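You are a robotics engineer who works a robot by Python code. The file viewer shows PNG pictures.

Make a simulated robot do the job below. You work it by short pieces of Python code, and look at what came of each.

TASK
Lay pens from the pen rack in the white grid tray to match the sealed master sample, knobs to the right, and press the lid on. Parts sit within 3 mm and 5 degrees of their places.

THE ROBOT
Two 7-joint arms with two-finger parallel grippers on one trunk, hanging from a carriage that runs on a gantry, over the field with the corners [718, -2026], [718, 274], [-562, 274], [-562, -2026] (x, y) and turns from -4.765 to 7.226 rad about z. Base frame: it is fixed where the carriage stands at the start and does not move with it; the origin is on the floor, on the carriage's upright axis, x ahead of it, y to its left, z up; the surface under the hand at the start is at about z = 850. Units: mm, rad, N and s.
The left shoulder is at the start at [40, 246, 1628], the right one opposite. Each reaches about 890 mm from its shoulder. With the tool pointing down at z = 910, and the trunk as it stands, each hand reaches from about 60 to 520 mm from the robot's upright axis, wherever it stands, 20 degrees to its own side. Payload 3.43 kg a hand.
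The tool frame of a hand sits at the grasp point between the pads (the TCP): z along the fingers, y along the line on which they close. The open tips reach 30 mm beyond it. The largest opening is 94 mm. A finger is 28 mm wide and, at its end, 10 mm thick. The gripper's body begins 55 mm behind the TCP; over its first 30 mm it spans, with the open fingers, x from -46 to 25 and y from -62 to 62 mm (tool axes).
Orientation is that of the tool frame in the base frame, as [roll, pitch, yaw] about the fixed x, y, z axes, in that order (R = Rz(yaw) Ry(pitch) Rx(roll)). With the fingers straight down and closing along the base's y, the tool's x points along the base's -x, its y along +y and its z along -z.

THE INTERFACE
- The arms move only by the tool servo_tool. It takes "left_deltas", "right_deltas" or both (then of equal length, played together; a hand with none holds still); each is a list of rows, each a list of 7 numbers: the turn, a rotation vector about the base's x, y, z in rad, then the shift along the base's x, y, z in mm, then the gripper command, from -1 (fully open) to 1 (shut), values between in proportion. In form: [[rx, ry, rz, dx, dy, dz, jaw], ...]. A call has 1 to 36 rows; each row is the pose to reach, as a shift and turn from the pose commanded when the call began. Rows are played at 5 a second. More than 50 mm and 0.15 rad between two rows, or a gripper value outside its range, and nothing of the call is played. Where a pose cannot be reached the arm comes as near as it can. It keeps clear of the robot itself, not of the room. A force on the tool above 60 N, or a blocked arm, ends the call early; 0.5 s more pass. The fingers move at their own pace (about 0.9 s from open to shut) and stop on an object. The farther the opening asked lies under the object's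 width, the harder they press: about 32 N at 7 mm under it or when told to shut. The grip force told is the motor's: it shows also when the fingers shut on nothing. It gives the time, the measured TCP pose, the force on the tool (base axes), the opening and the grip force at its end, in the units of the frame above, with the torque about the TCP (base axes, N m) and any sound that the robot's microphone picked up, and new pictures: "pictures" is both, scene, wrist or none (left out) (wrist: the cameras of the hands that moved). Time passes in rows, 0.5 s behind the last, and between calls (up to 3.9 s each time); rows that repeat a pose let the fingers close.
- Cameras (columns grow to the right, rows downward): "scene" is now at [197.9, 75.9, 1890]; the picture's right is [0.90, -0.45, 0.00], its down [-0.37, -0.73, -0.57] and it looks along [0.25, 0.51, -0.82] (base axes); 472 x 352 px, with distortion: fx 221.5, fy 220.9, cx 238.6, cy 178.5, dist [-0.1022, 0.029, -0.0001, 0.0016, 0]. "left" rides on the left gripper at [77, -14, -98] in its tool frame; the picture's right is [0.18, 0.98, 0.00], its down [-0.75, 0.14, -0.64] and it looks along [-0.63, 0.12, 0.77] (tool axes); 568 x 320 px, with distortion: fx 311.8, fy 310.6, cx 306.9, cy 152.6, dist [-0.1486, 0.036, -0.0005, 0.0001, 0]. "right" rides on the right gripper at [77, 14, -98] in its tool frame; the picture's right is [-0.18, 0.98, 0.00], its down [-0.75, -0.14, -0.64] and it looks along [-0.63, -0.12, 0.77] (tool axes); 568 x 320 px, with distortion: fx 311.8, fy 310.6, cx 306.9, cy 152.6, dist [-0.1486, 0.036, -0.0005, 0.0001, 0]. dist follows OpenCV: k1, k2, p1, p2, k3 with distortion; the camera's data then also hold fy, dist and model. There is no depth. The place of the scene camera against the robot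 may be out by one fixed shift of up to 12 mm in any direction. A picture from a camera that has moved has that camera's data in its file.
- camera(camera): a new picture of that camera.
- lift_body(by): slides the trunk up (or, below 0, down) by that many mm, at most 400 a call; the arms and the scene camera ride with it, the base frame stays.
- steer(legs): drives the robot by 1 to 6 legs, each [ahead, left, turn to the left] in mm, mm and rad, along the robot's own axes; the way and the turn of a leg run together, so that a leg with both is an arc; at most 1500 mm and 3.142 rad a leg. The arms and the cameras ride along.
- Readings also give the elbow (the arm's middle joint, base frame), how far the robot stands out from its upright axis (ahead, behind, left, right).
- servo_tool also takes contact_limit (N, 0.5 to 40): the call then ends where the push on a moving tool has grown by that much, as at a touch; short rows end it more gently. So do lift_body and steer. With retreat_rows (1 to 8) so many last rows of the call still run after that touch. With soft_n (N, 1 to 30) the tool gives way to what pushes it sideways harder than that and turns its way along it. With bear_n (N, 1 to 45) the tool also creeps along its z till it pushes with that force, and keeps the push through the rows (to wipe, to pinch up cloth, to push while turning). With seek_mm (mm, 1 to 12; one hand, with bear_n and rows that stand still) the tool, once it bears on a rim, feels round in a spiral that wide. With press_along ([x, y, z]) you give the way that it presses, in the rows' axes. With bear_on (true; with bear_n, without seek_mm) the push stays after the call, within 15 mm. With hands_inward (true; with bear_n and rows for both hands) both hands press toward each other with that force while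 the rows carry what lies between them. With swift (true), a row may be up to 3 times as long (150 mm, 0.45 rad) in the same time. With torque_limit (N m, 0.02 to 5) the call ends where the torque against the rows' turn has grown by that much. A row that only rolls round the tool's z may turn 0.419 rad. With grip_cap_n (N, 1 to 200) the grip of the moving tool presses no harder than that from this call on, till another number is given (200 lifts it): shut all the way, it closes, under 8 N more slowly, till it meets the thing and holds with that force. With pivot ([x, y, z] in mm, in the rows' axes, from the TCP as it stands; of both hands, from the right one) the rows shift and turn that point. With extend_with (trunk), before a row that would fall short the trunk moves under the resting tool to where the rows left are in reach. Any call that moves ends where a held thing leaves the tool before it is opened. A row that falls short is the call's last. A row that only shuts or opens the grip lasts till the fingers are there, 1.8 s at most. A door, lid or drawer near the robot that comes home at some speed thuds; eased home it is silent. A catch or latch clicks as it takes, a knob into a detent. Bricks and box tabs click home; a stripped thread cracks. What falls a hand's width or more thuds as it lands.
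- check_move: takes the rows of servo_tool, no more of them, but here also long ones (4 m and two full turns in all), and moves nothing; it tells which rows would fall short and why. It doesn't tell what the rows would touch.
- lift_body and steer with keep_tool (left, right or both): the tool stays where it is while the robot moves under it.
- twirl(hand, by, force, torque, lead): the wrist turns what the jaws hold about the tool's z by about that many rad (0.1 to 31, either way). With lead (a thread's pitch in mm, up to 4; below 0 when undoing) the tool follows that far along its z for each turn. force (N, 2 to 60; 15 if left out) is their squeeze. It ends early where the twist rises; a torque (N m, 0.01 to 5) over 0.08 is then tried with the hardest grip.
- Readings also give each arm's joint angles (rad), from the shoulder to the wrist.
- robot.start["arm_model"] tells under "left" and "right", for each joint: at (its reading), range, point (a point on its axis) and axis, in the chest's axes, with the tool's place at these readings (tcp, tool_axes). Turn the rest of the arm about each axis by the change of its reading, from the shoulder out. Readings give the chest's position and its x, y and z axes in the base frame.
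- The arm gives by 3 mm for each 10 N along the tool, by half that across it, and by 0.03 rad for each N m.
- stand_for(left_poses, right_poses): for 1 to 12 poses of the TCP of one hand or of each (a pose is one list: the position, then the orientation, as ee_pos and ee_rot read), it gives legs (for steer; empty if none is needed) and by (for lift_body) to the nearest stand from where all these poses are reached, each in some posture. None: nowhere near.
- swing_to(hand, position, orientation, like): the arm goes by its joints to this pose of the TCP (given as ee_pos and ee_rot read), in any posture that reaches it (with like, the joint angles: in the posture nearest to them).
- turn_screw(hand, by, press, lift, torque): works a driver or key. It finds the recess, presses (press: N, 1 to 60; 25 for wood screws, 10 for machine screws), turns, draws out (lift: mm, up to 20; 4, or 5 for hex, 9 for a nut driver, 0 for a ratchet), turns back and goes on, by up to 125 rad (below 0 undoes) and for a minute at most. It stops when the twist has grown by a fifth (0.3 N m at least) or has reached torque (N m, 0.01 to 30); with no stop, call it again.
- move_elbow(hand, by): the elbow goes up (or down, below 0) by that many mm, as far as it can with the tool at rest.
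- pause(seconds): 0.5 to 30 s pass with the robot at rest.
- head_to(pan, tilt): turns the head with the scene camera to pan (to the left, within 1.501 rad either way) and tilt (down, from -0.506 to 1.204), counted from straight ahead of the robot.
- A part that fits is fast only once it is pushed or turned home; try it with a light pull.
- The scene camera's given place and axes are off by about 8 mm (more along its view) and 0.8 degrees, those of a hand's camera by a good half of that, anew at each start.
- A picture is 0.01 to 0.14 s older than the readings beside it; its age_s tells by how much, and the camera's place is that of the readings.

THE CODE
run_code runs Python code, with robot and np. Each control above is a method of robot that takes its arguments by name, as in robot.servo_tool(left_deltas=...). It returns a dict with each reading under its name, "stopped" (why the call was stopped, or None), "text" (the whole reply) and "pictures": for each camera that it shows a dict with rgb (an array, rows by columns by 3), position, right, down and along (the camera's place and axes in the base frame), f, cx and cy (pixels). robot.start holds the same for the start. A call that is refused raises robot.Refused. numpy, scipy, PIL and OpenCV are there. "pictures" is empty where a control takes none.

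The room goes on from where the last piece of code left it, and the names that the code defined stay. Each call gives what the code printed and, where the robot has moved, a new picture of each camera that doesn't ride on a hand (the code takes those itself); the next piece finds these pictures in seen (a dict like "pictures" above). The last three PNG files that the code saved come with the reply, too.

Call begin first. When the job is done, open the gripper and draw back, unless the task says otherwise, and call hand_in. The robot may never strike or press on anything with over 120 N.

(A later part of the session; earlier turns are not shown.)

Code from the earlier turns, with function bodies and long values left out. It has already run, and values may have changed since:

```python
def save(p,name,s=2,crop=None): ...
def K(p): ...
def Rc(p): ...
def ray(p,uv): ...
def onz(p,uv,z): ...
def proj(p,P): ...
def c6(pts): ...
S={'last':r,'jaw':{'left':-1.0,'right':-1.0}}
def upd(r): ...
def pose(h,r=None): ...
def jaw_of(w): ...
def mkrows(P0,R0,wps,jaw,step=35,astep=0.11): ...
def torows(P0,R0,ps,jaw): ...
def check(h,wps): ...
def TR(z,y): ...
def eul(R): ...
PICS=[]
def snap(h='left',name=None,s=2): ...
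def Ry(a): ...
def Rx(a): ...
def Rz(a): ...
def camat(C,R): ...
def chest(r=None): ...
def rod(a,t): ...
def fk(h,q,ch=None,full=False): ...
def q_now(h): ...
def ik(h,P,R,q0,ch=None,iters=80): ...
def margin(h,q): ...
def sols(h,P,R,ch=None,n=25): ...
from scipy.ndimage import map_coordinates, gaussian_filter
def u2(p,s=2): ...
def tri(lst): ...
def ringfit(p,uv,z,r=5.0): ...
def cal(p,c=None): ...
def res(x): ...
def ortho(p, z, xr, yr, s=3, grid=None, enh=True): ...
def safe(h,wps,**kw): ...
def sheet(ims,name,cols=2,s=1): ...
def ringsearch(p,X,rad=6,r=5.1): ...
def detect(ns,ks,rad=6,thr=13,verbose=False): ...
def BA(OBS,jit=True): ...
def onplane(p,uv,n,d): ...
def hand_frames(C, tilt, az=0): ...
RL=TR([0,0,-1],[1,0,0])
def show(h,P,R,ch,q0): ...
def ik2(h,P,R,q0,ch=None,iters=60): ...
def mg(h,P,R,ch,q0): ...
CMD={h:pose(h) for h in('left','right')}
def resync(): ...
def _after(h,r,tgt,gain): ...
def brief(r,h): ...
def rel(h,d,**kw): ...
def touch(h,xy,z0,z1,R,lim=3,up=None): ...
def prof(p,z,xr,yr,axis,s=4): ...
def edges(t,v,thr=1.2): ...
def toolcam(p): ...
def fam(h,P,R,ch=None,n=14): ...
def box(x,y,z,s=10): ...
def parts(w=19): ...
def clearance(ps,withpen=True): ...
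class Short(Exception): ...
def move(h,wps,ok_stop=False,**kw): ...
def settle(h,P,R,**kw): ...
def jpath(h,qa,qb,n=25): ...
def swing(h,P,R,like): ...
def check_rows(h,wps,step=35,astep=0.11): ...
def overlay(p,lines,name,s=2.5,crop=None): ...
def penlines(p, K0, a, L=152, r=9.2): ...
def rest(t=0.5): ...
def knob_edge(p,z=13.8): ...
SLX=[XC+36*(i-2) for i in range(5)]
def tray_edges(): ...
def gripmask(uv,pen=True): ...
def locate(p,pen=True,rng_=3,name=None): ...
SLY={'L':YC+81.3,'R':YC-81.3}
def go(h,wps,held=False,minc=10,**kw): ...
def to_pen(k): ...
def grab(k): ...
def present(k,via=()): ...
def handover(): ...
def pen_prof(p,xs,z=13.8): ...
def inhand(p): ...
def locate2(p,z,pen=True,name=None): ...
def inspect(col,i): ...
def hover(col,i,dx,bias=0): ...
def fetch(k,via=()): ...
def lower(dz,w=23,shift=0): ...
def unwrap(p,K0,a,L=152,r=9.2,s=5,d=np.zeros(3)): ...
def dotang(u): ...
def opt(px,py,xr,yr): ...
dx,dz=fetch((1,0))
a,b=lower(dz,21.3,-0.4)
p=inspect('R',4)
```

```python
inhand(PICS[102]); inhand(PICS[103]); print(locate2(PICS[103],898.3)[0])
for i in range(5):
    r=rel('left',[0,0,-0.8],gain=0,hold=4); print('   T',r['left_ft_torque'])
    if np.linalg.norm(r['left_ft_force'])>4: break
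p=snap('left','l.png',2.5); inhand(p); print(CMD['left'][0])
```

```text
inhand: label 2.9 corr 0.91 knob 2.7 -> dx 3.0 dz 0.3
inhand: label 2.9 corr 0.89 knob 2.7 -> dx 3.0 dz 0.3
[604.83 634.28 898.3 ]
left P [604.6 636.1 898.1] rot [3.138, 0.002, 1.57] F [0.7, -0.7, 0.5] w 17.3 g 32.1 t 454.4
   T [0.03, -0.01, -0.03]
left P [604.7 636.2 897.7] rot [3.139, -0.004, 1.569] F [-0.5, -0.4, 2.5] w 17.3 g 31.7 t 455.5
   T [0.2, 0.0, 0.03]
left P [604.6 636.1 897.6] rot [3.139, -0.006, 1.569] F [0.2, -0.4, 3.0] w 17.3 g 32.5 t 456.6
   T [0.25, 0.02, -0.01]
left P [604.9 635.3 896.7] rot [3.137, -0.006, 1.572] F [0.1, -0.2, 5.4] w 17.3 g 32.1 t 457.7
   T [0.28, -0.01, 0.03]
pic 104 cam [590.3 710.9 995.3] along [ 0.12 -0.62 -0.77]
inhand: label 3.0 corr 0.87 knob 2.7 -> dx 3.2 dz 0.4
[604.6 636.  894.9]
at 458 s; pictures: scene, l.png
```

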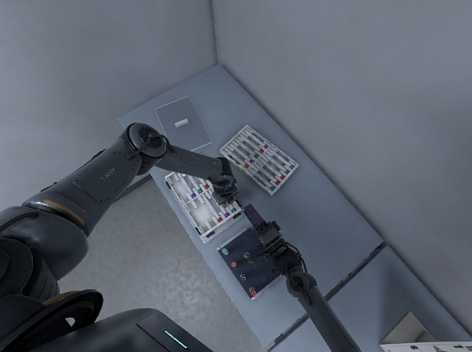

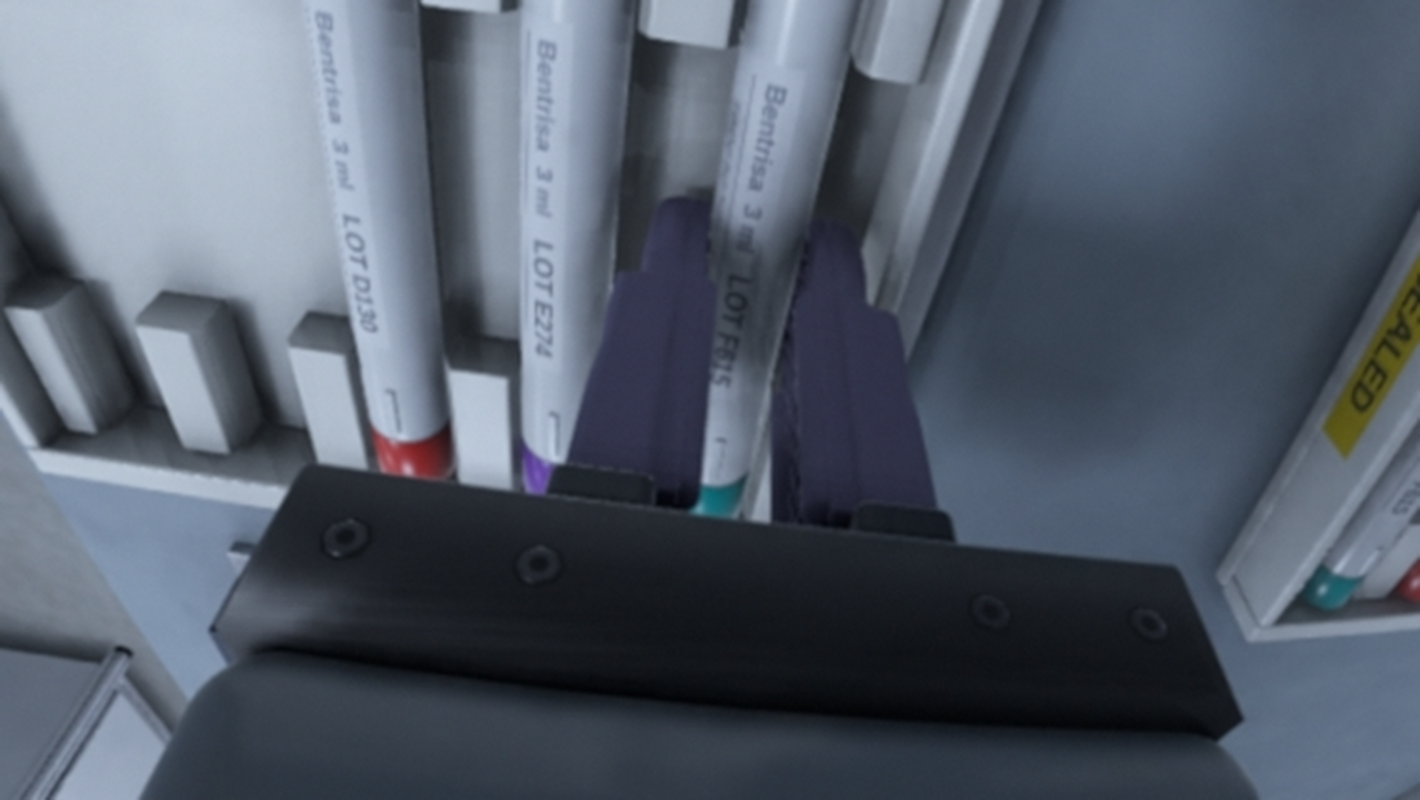

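```python
def release(w=23,shift=0):
    a=snap('left')
    j=jaw_of(w); S['jaw']['left']=j
    r=upd(robot.servo_tool(left_deltas=[[0,0,0,shift*f,0,0,j] for f in(0,0.5,1,1,1)])); brief(r,'left')
    CMD['left']=(CMD['left'][0]+[shift,0,0],CMD['left'][1])
    b=snap('left')
    r=rel('left',[0,0,6],step=2,gain=0)
    r=rel('left',[0,0,29],step=6,quiet=True,gain=0.4)
    return a,b
r=rel('left',[0,0,1.3],gain=0,hold=4)
a,b=release(21.3,-0.4); p=inspect('R',4); sheet([a['rgb'],b['rgb'],p['rgb']],'h2.png',s=1.25)
```

```text
left P [604.8 635.3 896.8] rot [3.14, -0.006, 1.571] F [0.0, 0.4, 2.6] w 17.3 g 31.9 t 458.8
pic 105 cam [590.2 710.9 995.3] along [ 0.12 -0.63 -0.77]
left P [603.1 633.9 895.7] rot [-3.14, 0.003, 1.571] F [0.5, 0.0, 0.4] w 21.2 g 0.1 t 460.2
pic 106 cam [589.8 711.  993.8] along [ 0.12 -0.63 -0.77]
left P [604.8 633.9 900.7] rot [-3.14, 0.003, 1.571] F [1.1, -0.8, -0.7] w 21.2 g 0.0 t 461.4
pic 107 cam [ 562.2  780.8 1097. ] along [ 0.12 -0.63 -0.76]
[  1.2   16.02 243.    -0.1   17.67  88.  ]
at 464 s; pictures: scene, o.png, h2.png
```

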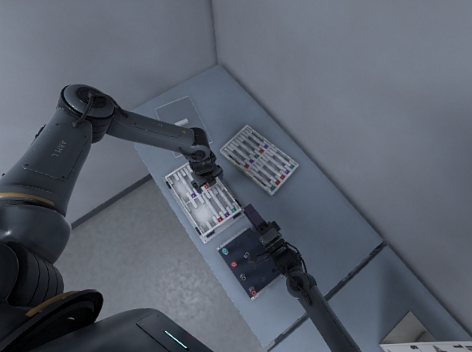

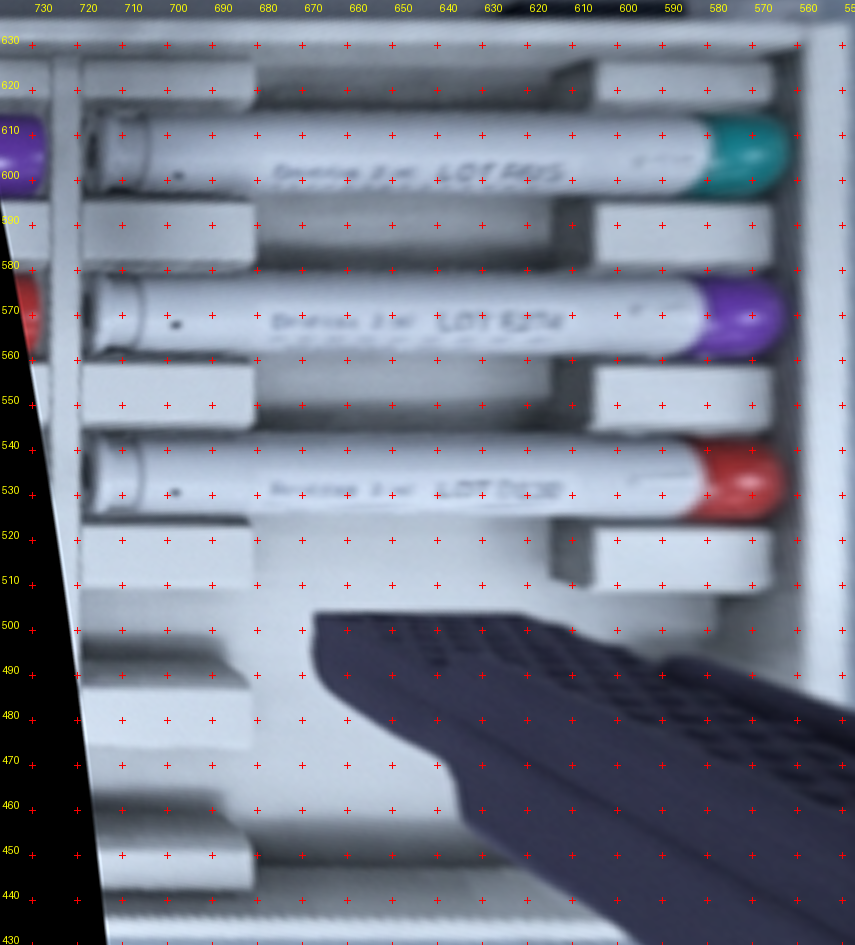

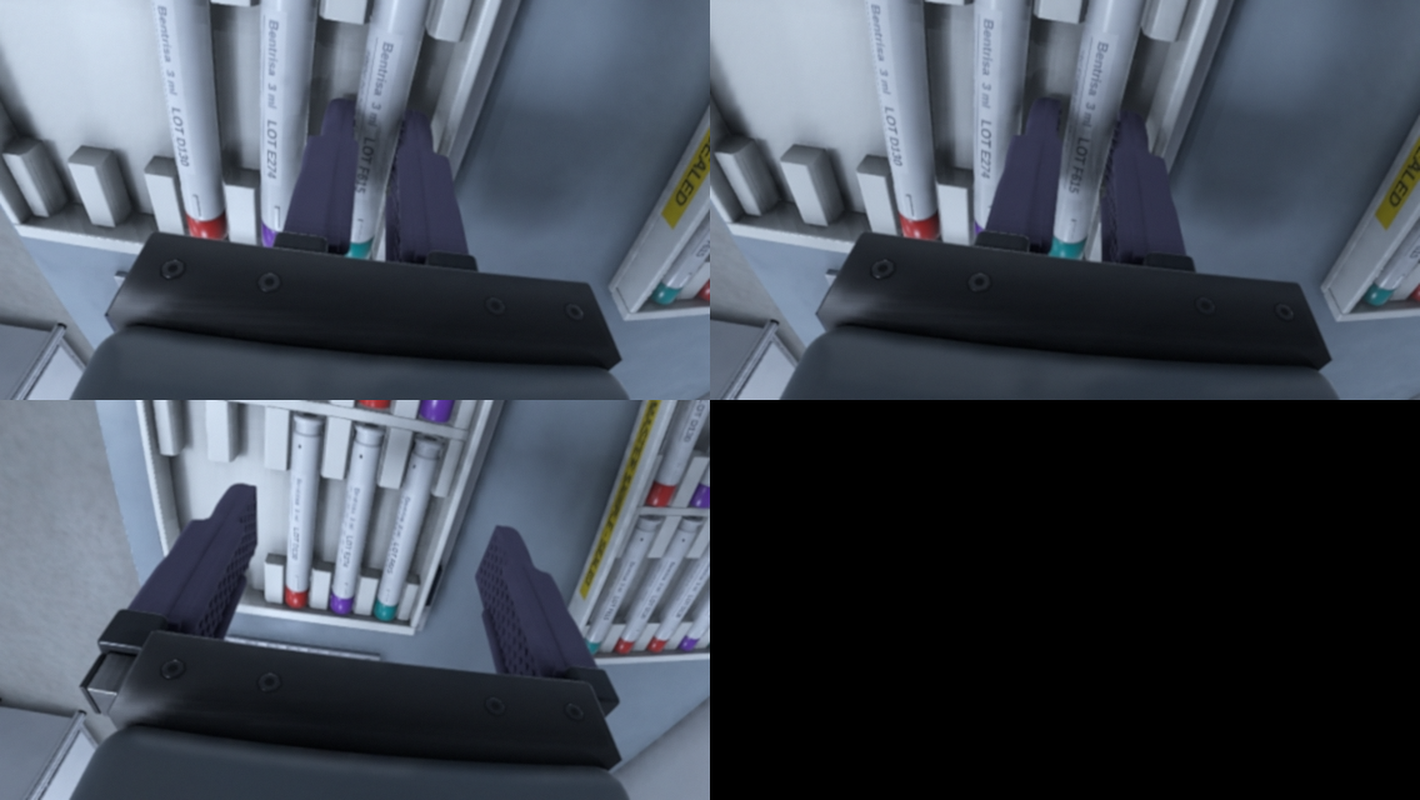

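```python
def lower(dz,w=23,shift=0):
    zs=895.0-dz
    r=move('left',[([*CMD['left'][0][:2],zs+4.5],RL)],step=2,contact_limit=3,ok_stop=True,gain=0,hold=3); print('   torque',r['left_ft_torque'])
    if r['stopped'] and CMD['left'][0][2]>zs+5: snap('left','l.png',2.5); raise Short('early touch')
    f0=r['left_ft_force'][2]
    for i in range(9):
        r=rel('left',[0,0,-0.8],gain=0,hold=3,quiet=True)
        if r['left_ft_force'][2]>1.8: break
    print('seated',CMD['left'][0],'expected',zs,'F',r['left_ft_force'],'T',r['left_ft_torque'])
    return release(w,shift)
dx,dz=fetch((0,3))
T=hover('R',0,dx,1.0)
a,b=lower(dz,21.4,0); p=inspect('R',0); sheet([a['rgb'],b['rgb'],p['rgb']],'h2.png',s=1.25)
```

```text
[ 1.03  0.45 -1.76  1.74 -0.62 -0.49  1.31]
[ 1.02 -0.18 -1.9   1.52 -1.33 -0.53  2.1 ]
pic 108 cam [ 459.6  373.1 1165.2] along [ 0.12  0.63 -0.77]
ring offset [-0.97 -0.2   0.  ] score 62
right P [ 474.8  450.5 1002. ] rot [-3.14, 0.002, -1.571] F [-0.1, 0.6, -0.6] w 17.5 g 32.7 t 476.9
right P [ 474.4  450.3 1075.1] rot [-3.14, 0.002, -1.571] F [0.5, 0.3, 0.4] w 17.5 g 32.4 t 479.5
pic 109 cam [ 459.4  374.9 1172.1] along [ 0.12  0.63 -0.76]
[ 1.14  0.42 -1.9   1.75 -0.54 -0.46  1.39]
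right P [ 620.2  545.1 1083.9] rot [1.573, 0.005, -3.137] F [-0.6, -0.2, -0.2] w 17.5 g 32.0 t 486.3
[ 0.39  0.25 -1.38  1.22  0.16  0.45  2.07]
left P [ 621.8  611.5 1107. ] rot [3.14, 0.002, 1.572] F [-0.3, 0.0, 0.5] w 39.7 g 0.0 t 490.9
pic 110 cam [ 606.7  689.7 1204.5] along [ 0.12 -0.63 -0.76]
left P [ 620.3  611.2 1107.4] rot [-3.14, -0.001, 1.568] F [-2.5, -1.2, 0.3] w 17.3 g 32.0 t 493.0
   right F [2.9, 0.7, -1.4]
pic 111 cam [ 544.5  446.9 1099.3] along [ 0.63  0.76 -0.12]
pic 112 cam [ 606.7  689.6 1204.4] along [ 0.12 -0.63 -0.76]
pic 113 cam [ 542.1  387.8 1100.8] along [ 0.63  0.77 -0.12]
knob (np.float64(-52.90000000000018), np.float64(0.1955713715419349), array([15.01, 51.5 , 59.89]))
inhand: label 0.9 corr 0.91 knob 0.7 -> dx 1.0 dz 0.3
[ 0.96  0.78 -2.16  1.6  -0.53 -0.44  0.34]
pic 114 cam [ 447.6  713.7 1019.8] along [ 0.12 -0.63 -0.77]
target [461.65 636.37 922.  ] vision [-1.82 -1.    0.01] cmd [-0.04  0.06  0.01] read [-0.25  0.43  0.1 ] [  1.9   13.2  105.     1.1   22.06  28.  ]
left P [463.4 636.9 897.8] rot [3.14, 0.002, 1.571] F [-1.0, 0.1, -0.6] w 17.3 g 32.5 t 503.7
   torque [-0.01, -0.02, -0.06]
seated [462.92 637.08 896.01] expected 894.7142857142854 F [-2.9, -1.0, 3.9] T [0.04, 0.06, 0.01]
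pic 115 cam [448.  713.5 993.5] along [ 0.12 -0.63 -0.77]
left P [463.1 635.7 896. ] rot [-3.141, -0.002, 1.571] F [-1.4, 0.3, 0.4] w 21.2 g 0.5 t 509.1
pic 116 cam [449.9 712.9 995.1] along [ 0.12 -0.63 -0.77]
left P [462.7 637.  901.2] rot [-3.141, -0.002, 1.571] F [0.2, 0.3, -0.6] w 21.2 g 0.7 t 510.2
pic 117 cam [ 491.6  781.4 1098.4] along [ 0.12 -0.63 -0.77]
[  0.2   17.07 274.    -0.7   21.57 120.  ]
at 513 s; pictures: scene, l.png, o.png, h2.png
```

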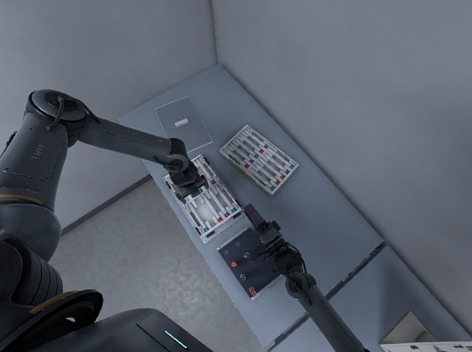

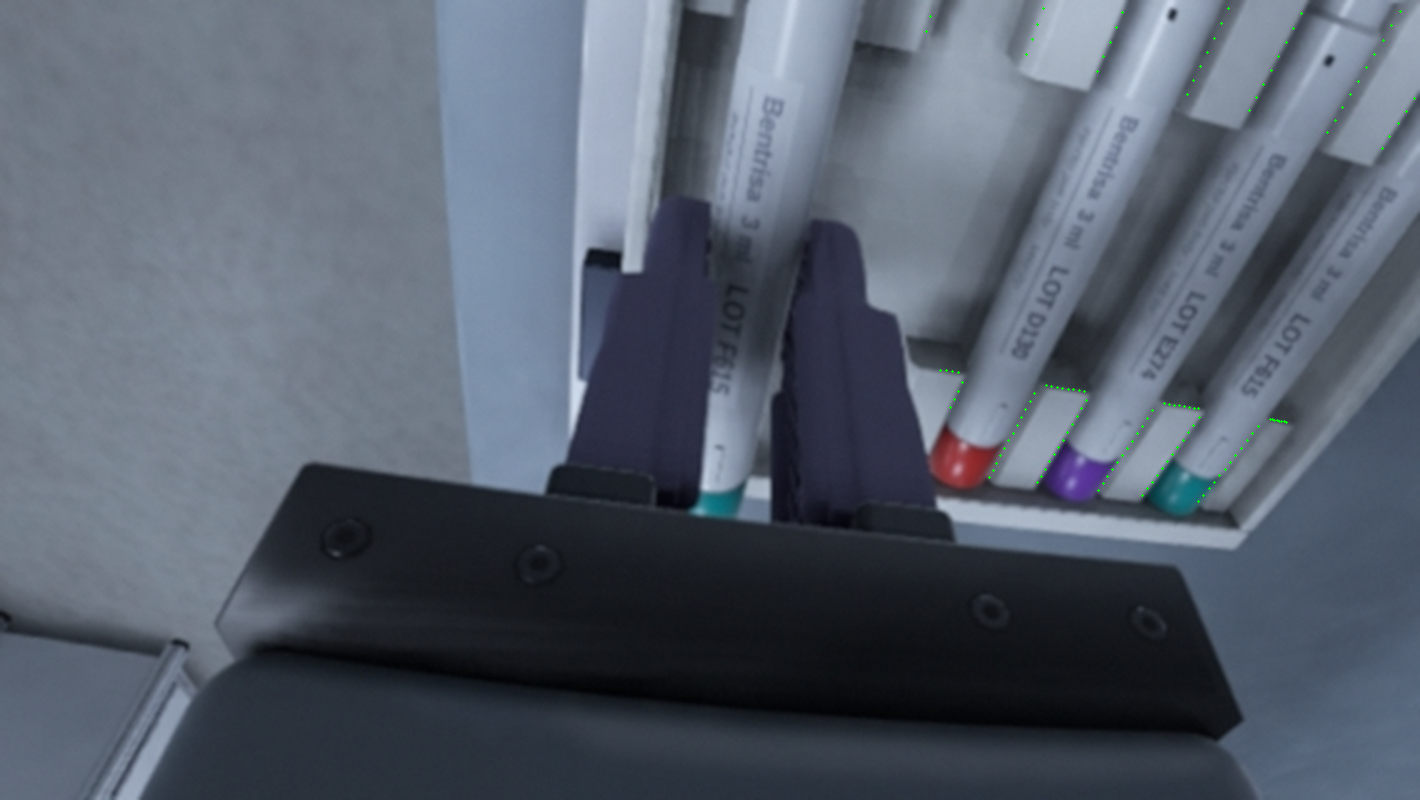

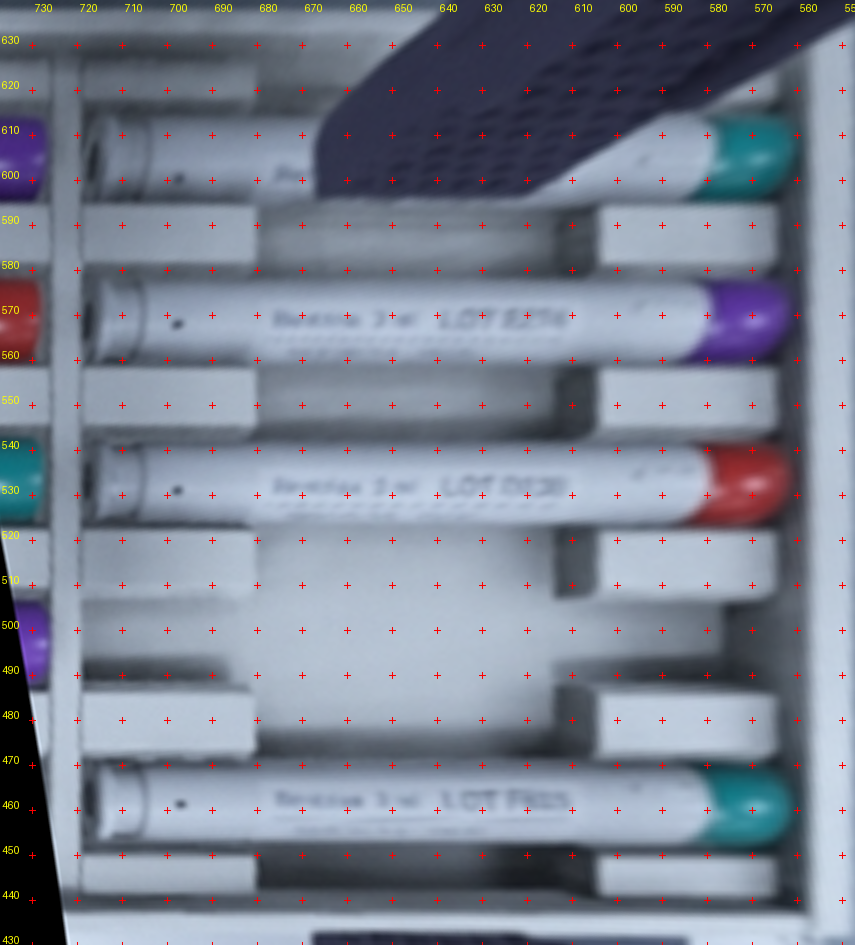

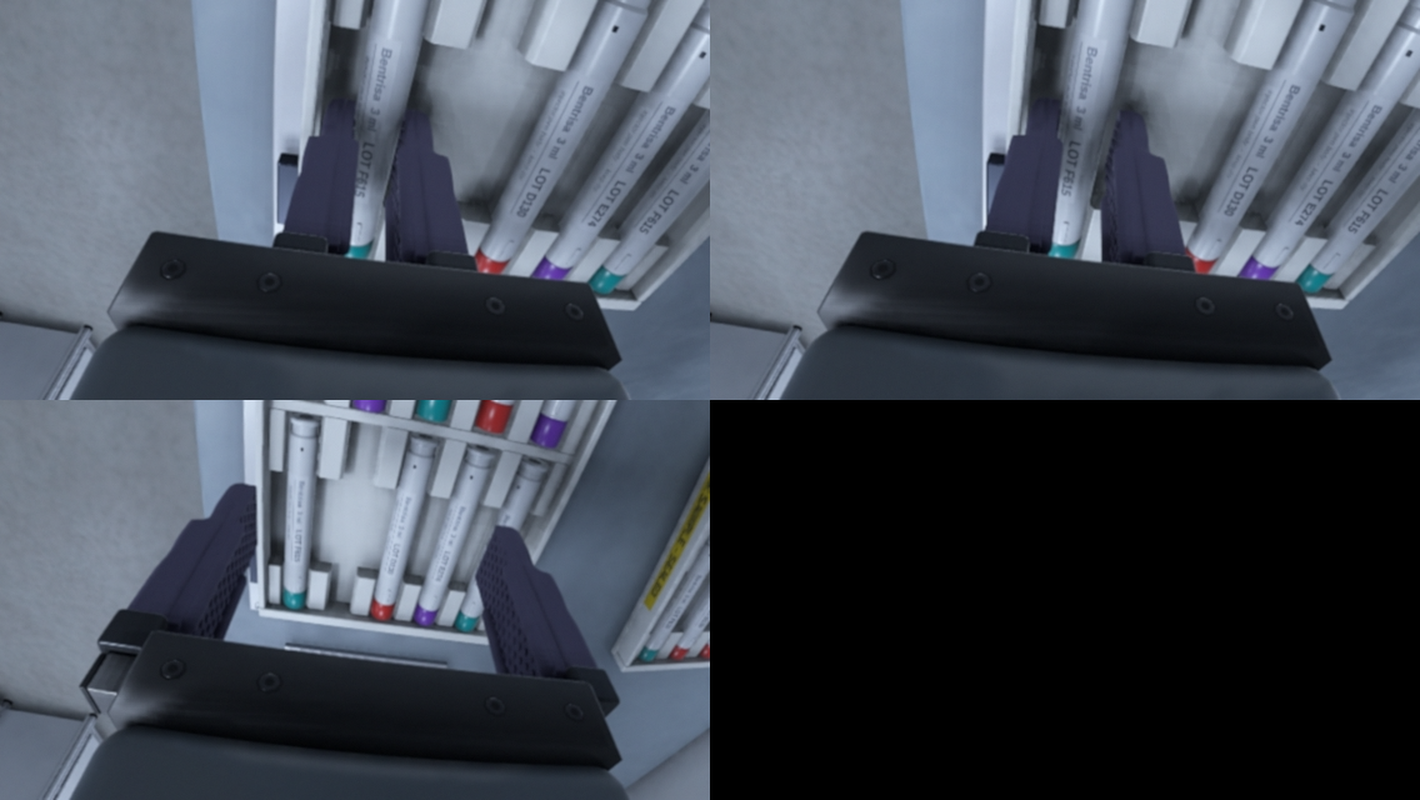

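```python
dx,dz=fetch((0,2),via=[(480,448)])
T=hover('R',1,dx-0.4,-0.3)
a,b=lower(dz); p=inspect('R',1); sheet([a['rgb'],b['rgb'],p['rgb']],'h2.png',s=1.25)
```

```text
[ 1.13  0.42 -1.88  1.75 -0.56 -0.46  1.38]
[ 1.08 -0.07 -1.98  1.74 -1.29 -0.54  2.21]
pic 118 cam [ 461.3  314.6 1166. ] along [ 0.12  0.63 -0.77]
ring offset [-0.4  -0.62  0.  ] score 49
right P [ 475.4  393.3 1001.3] rot [-3.141, -0.002, -1.569] F [0.5, -1.0, 0.4] w 17.3 g 31.9 t 525.7
right P [ 476.   391.6 1075.4] rot [-3.141, -0.001, -1.57] F [0.5, 0.7, 0.5] w 17.3 g 32.0 t 528.4
pic 119 cam [ 462.8  314.7 1172.7] along [ 0.12  0.63 -0.77]
[ 1.2   0.39 -1.98  1.76 -0.49 -0.43  1.44]
right P [ 621.1  545.4 1085.9] rot [1.568, 0.001, 3.141] F [0.4, -0.7, 0.3] w 17.3 g 32.2 t 535.2
[ 0.41  0.25 -1.42  1.21  0.21  0.45  2.11]
left P [ 619.3  612.6 1108.6] rot [-3.135, -0.003, 1.572] F [0.7, -0.6, 0.1] w 39.9 g 0.1 t 540.0
pic 120 cam [ 605.4  688.4 1205. ] along [ 0.11 -0.63 -0.77]
left P [ 619.1  612.6 1108.6] rot [-3.135, -0.003, 1.571] F [-0.4, -0.6, -0.2] w 17.6 g 31.9 t 542.0
   right F [0.4, -0.4, -0.6]
pic 121 cam [ 542.5  447.3 1099.3] along [ 0.63  0.77 -0.12]
pic 122 cam [ 605.5  688.6 1205. ] along [ 0.11 -0.63 -0.77]
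pic 123 cam [ 542.8  387.7 1098.6] along [ 0.63  0.77 -0.12]
knob (np.float64(-53.700000000000195), np.float64(0.27331853069620515), array([72.37, 27.98, 33.46]))
inhand: label 0.7 corr 0.91 knob -0.1 -> dx 1.2 dz 1.1
[ 1.    0.71 -2.15  1.52 -0.59 -0.39  0.38]
pic 124 cam [ 484.4  713.9 1019. ] along [ 0.11 -0.63 -0.77]
target [496.35 636.57 922.  ] vision [ 0.47 -0.13 -0.04] cmd [ 0.22  0.   -0.04] read [ 1.45  0.03 -0.3 ] [ 1.2  13.   89.    0.7  22.86 28.  ]
left P [495.8 636.9 898.5] rot [3.137, 0.001, 1.574] F [0.6, 0.0, 0.8] w 17.6 g 32.2 t 551.9
   torque [-0.05, -0.02, 0.0]
seated [496.05 636.66 894.36] expected 893.8571428571427 F [0.5, -0.5, 3.5] T [0.18, 0.01, 0.0]
pic 125 cam [481.9 715.2 993.9] along [ 0.12 -0.63 -0.77]
left P [495.7 636.4 894.3] rot [3.138, -0.004, 1.571] F [0.0, 0.3, 1.2] w 23.5 g 0.0 t 558.2
pic 126 cam [481.5 714.9 992.3] along [ 0.12 -0.63 -0.77]
left P [496.4 637.2 900.3] rot [3.138, -0.004, 1.571] F [0.0, 0.4, 0.0] w 23.5 g 0.0 t 559.3
pic 127 cam [ 508.9  782.1 1096.7] along [ 0.12 -0.63 -0.76]
[  0.2   18.11 267.    -0.3   21.95 119.  ]
at 562 s; pictures: scene, l.png, o.png, h2.png
```

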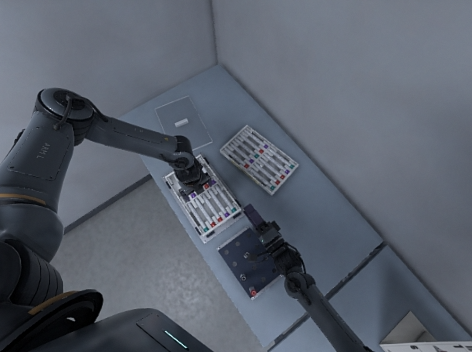

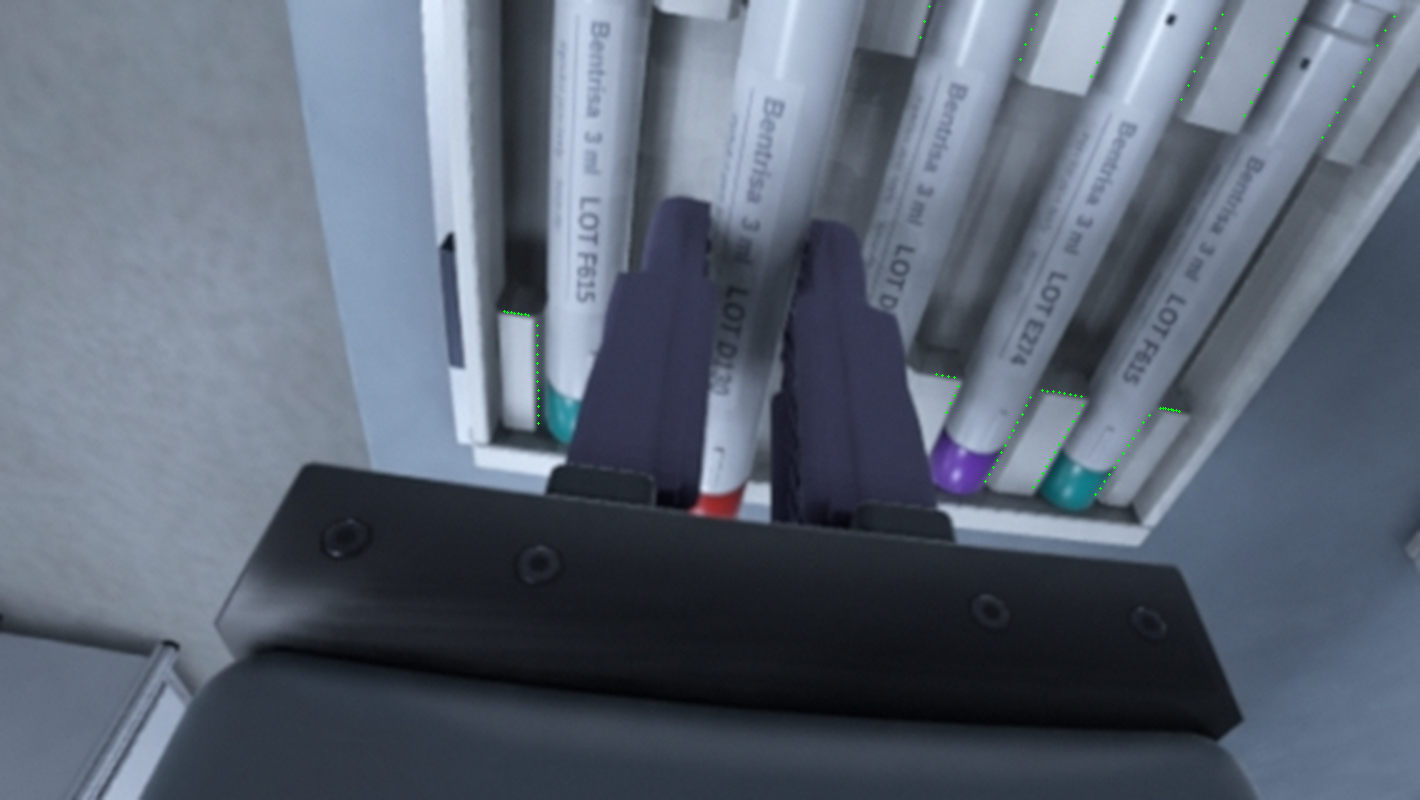

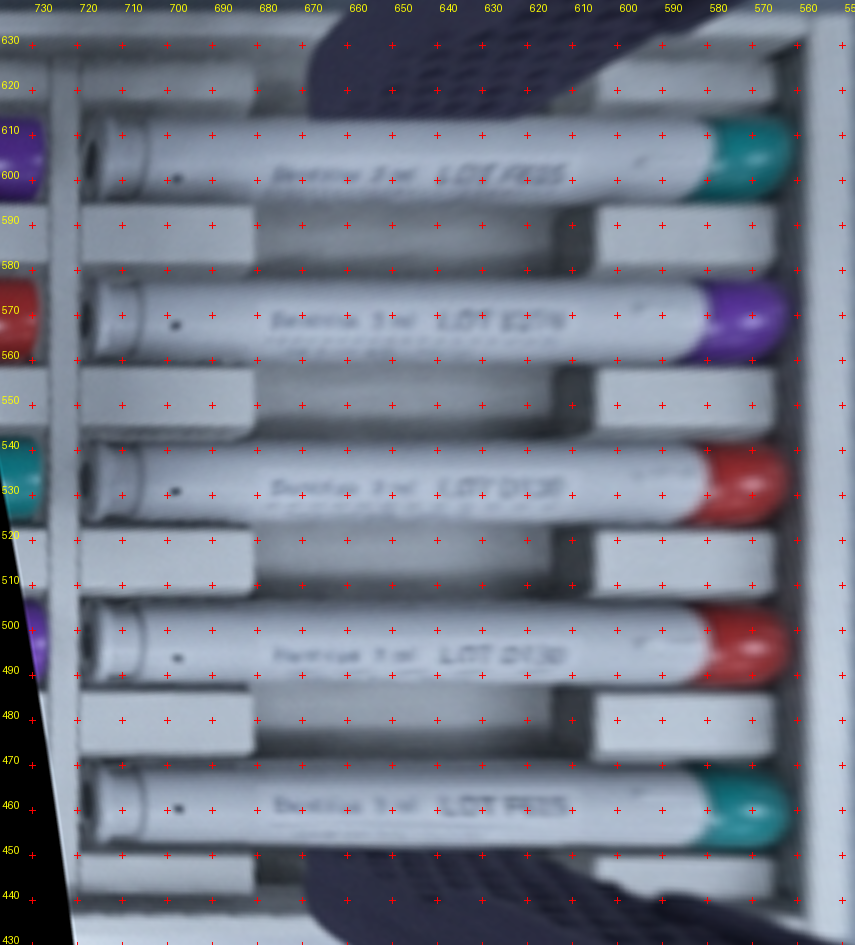

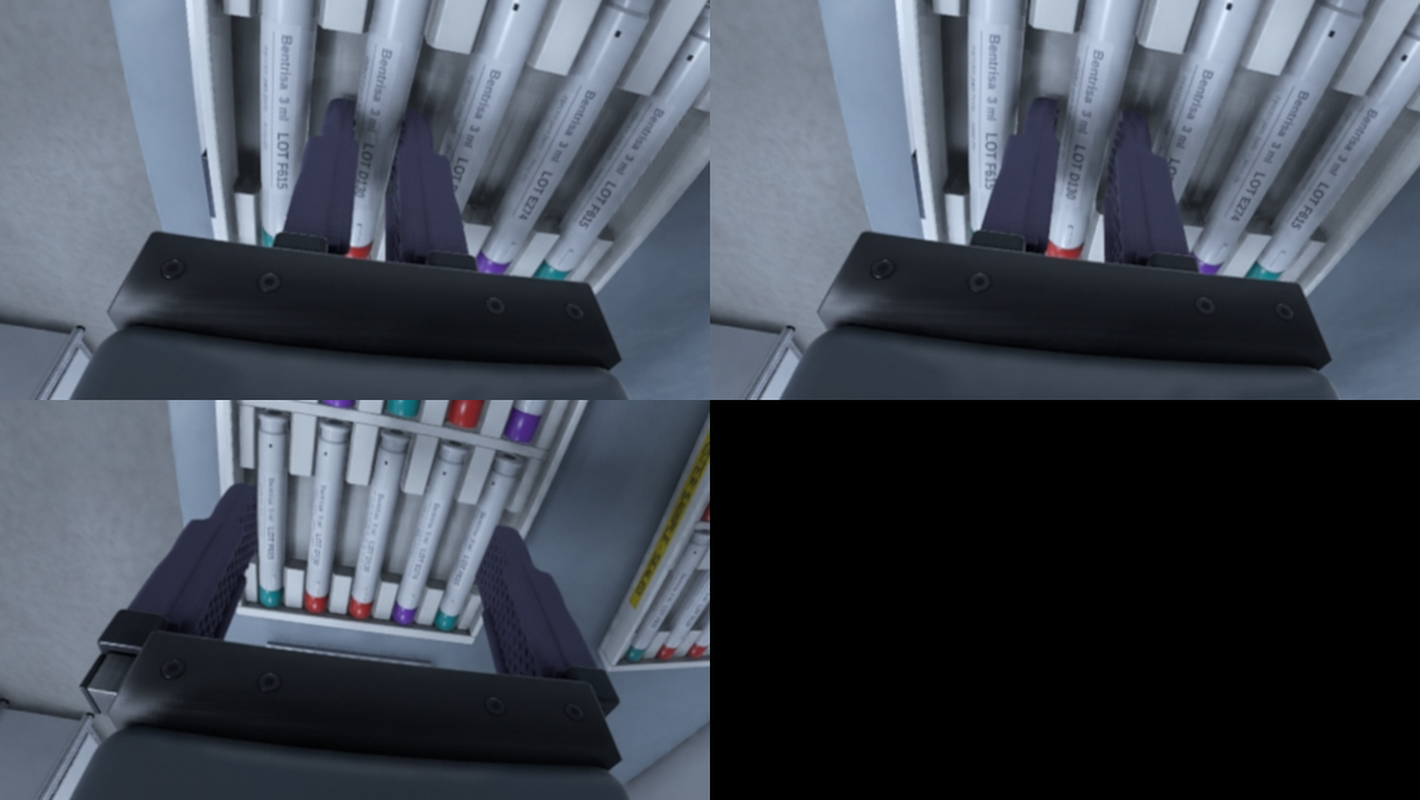

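```python
dx,dz=fetch((0,0))
T=hover('L',0,dx,0.3)
a,b=lower(dz,22.2,0); p=inspect('L',0); sheet([a['rgb'],b['rgb'],p['rgb']],'h2.png',s=1.25)
```

```text
[ 1.18  0.4  -1.95  1.75 -0.52 -0.44  1.43]
[ 1.07  0.19 -2.09  2.06 -1.26 -0.72  2.26]
pic 128 cam [ 461.3  199.9 1167.3] along [ 0.12  0.63 -0.76]
ring offset [-0.22  0.95  0.  ] score 51
right P [ 476.   276.5 1001.5] rot [3.141, -0.003, -1.574] F [0.7, 0.2, -0.1] w 17.5 g 32.2 t 575.0
right P [ 475.4  275.6 1073.7] rot [3.141, -0.003, -1.574] F [1.2, -0.2, -0.1] w 17.5 g 31.9 t 577.4
pic 129 cam [ 458.8  197.3 1171.7] along [ 0.12  0.63 -0.77]
[ 1.17  0.41 -1.94  1.75 -0.53 -0.44  1.42]
right P [ 620.   545.2 1085.8] rot [1.57, 0.001, 3.141] F [0.0, -0.3, 0.1] w 17.4 g 32.0 t 584.3
[ 0.39  0.26 -1.39  1.22  0.18  0.45  2.08]
left P [ 619.8  611.1 1109.6] rot [-3.141, 0.006, 1.571] F [-0.4, -0.5, -0.4] w 40.2 g 0.1 t 589.2
pic 130 cam [ 606.8  688.4 1207.7] along [ 0.12 -0.64 -0.76]
left P [ 619.5  610.9 1109.6] rot [3.137, -0.003, 1.569] F [-1.5, 0.2, 0.1] w 17.2 g 32.1 t 591.2
   right F [0.5, 0.3, -1.2]
pic 131 cam [ 542.2  448.1 1100.1] along [ 0.63  0.77 -0.12]
pic 132 cam [ 606.4  688.7 1207. ] along [ 0.12 -0.63 -0.77]
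pic 133 cam [ 542.3  389.4 1101.6] along [ 0.63  0.77 -0.12]
knob (np.float64(-53.100000000000186), np.float64(0.26853306545115135), array([72.13, 28.14, 34.1 ]))
inhand: label 1.0 corr 0.9 knob 0.5 -> dx 1.3 dz 0.7
[ 1.    0.93 -2.13  1.32 -0.5  -0.11  0.06]
pic 134 cam [ 446.4  874.1 1019.8] along [ 0.12 -0.63 -0.77]
target [460.95 798.67 922.  ] vision [ 1.07  0.7  -0.09] cmd [ 0.22 -0.18 -0.09] read [ 1.45 -1.17 -0.6 ] [ -1.3   13.59 123.    -2.2   23.3   65.  ]
left P [460.6 798.7 899.8] rot [3.141, 0.001, 1.57] F [0.2, -0.3, 0.3] w 17.2 g 31.9 t 602.2
   torque [0.04, 0.0, -0.02]
seated [460.23 798.16 895.59] expected 894.2857142857141 F [-0.3, 0.6, 2.4] T [0.14, 0.01, 0.04]
pic 135 cam [446.6 875.2 994.5] along [ 0.12 -0.63 -0.77]
left P [460.2 798.4 895.7] rot [3.138, -0.005, 1.57] F [0.4, -0.9, -0.2] w 22.5 g 0.1 t 607.4
pic 136 cam [446.5 874.8 994.5] along [ 0.12 -0.63 -0.77]
left P [460.1 798.3 901.6] rot [3.138, -0.005, 1.57] F [0.7, 0.6, 0.5] w 22.5 g 0.0 t 608.9
pic 137 cam [ 492.3  945.7 1097.1] along [ 0.12 -0.63 -0.76]
[  0.3   16.65 350.    -2.7   21.73 128.  ]
at 612 s; pictures: scene, l.png, o.png, h2.png
```

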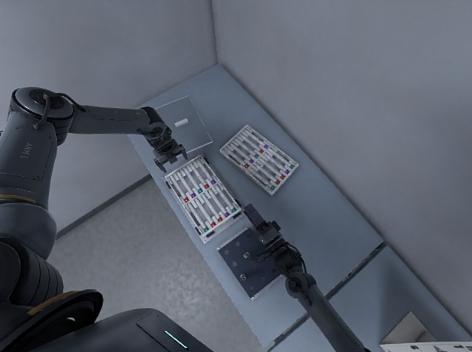

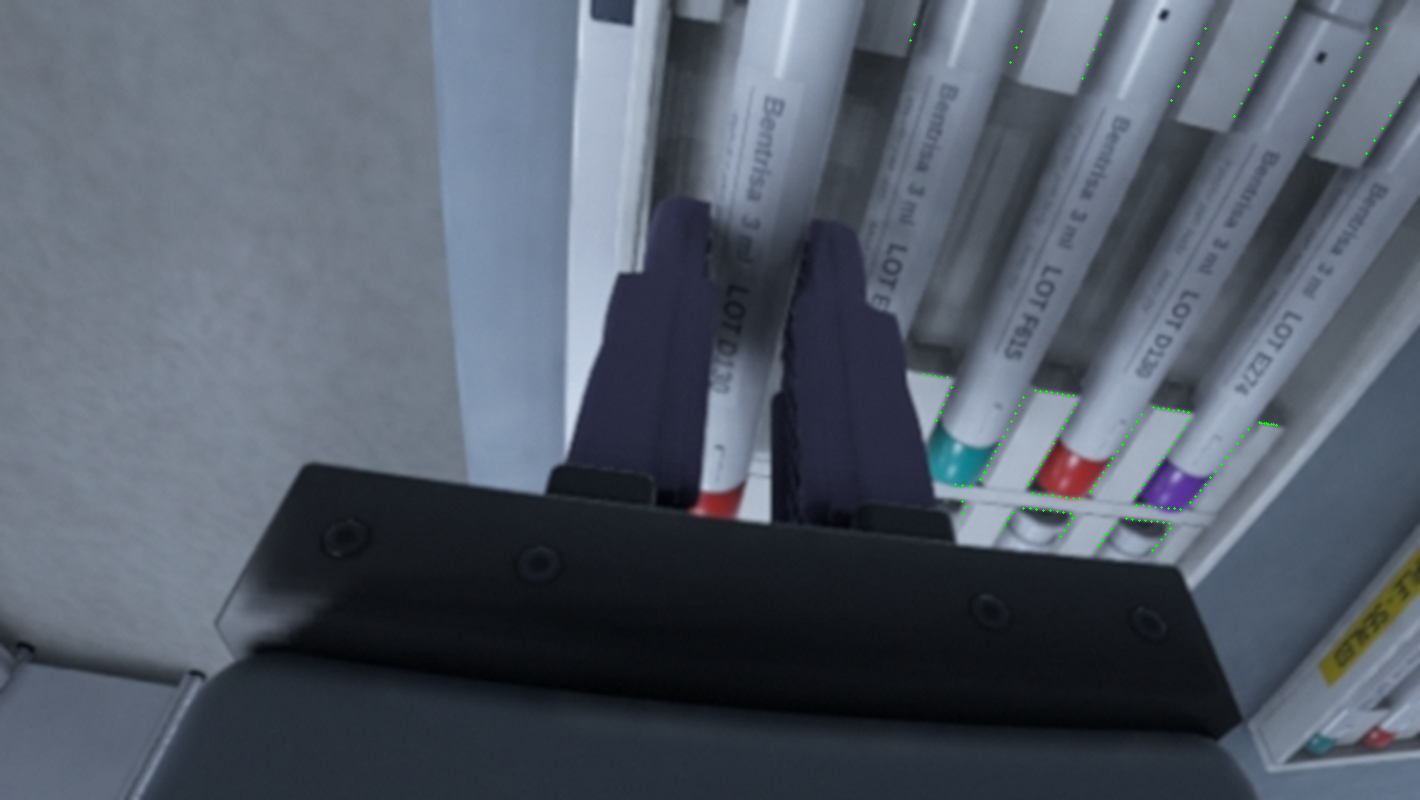

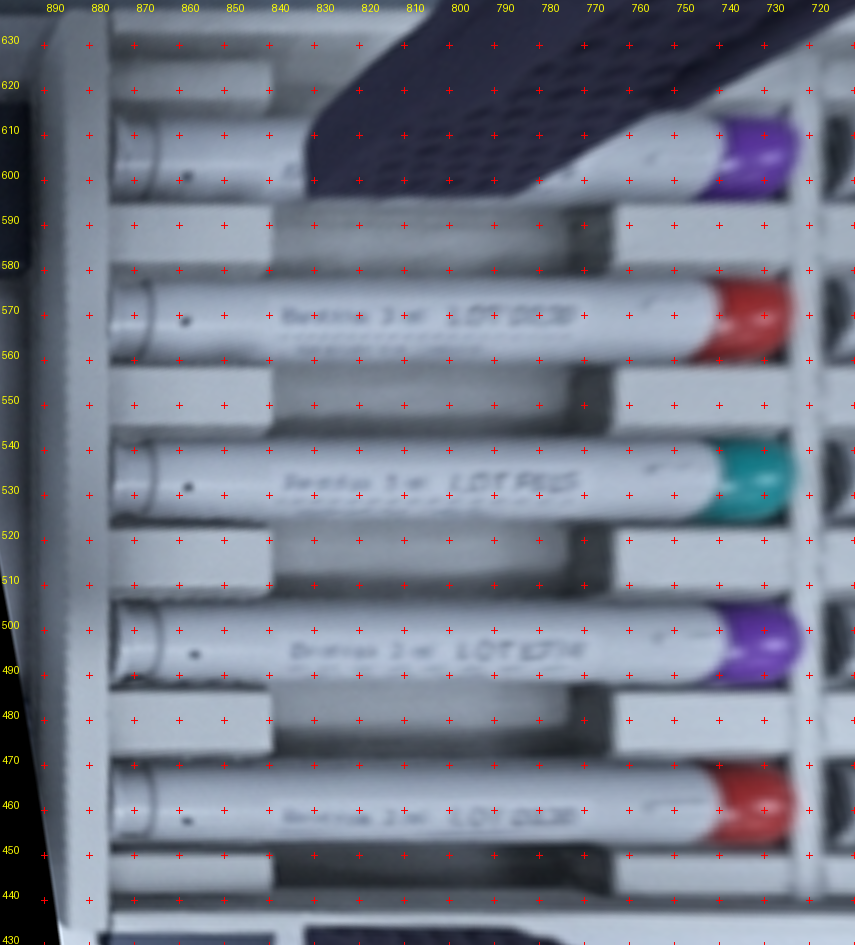

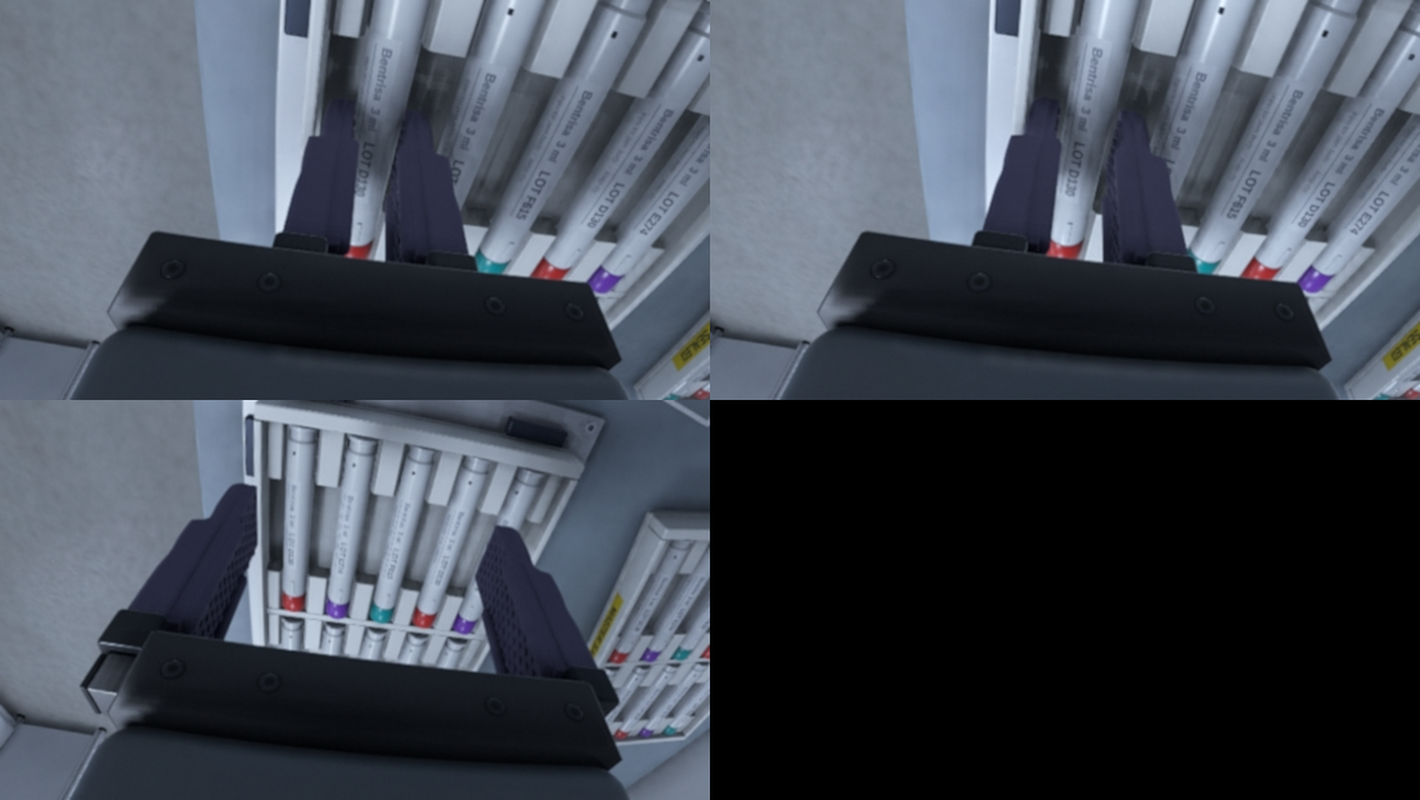

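```python
def over(C,az,z):
    # camera right above the line of a pen with centre C and heading az
    R=Rz(az)@RL; P=np.array([C[0],C[1],z])+Rz(az)@np.array([10.4,8,0]); return P,R
def roll_of(p,C,az,zc,name=None):
    cp=cal(p); a=Rz(az)@np.array([0,1.,0]); s=Rz(az)@np.array([1.,0,0]); g=p['rgb'].astype(float).mean(2)
    us=np.arange(-16,16,0.1)
    def grid(z,ts): 
        P=np.array([C[0],C[1],z])+ts[:,None,None]*a+us[None,:,None]*s
        return map_coordinates(g,proj(cp,P.reshape(-1,3))[:,::-1].T,order=3).reshape(len(ts),-1)
    top=grid(zc+9,np.arange(45,-75,-0.2)); side=grid(zc,np.arange(30,-30,-0.5)).mean(0)
    return top,side,us
shots=[]
for col,i in(('L',1),('L',3),('R',2)):
    C=(SLX[i],SLY[col]); go('left',[over(C,0,960)],quiet=True,hold=3); p=snap('left'); shots.append((p,C,0,871.7))
move('left',[([600,720,1040],RL)],quiet=True)
MAZ=10.4
Cm=np.array([794.0,625.0])
print(check_rows('left',[over(Cm,MAZ,1000),over(Cm,MAZ,954)]))
Cm2=np.array([765.0,784.0])
print(check_rows('left',[over(Cm2,MAZ,1000),over(Cm2,MAZ,954)]))
sheet([s[0]['rgb'] for s in shots],'h.png',s=1.25)
```

```text
pic 138 cam [ 493.1  889.3 1054.3] along [ 0.12 -0.63 -0.77]
pic 139 cam [ 566.5  890.6 1056.8] along [ 0.12 -0.63 -0.76]
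pic 140 cam [ 528.   726.7 1058.1] along [ 0.12 -0.63 -0.77]
left hand would fall short: row 9 (row 9: the arm is stretched; short by 18.0 mm and 0.0 rad; the last pose is in reach with the trunk moved by -150.0 mm; with extend_with the robot looks for a place from which the rows are in reach)
left hand would fall short: row 6, 7, 8 (row 6: joint 3 at its end (1 is at the shoulder); short by 23.0 mm and 0.017 rad; the last pose is in reach with the trunk moved by -200.0 mm; with extend_with the robot looks for a place from which the rows are in reach)
at 618 s; pictures: scene, h.png
```

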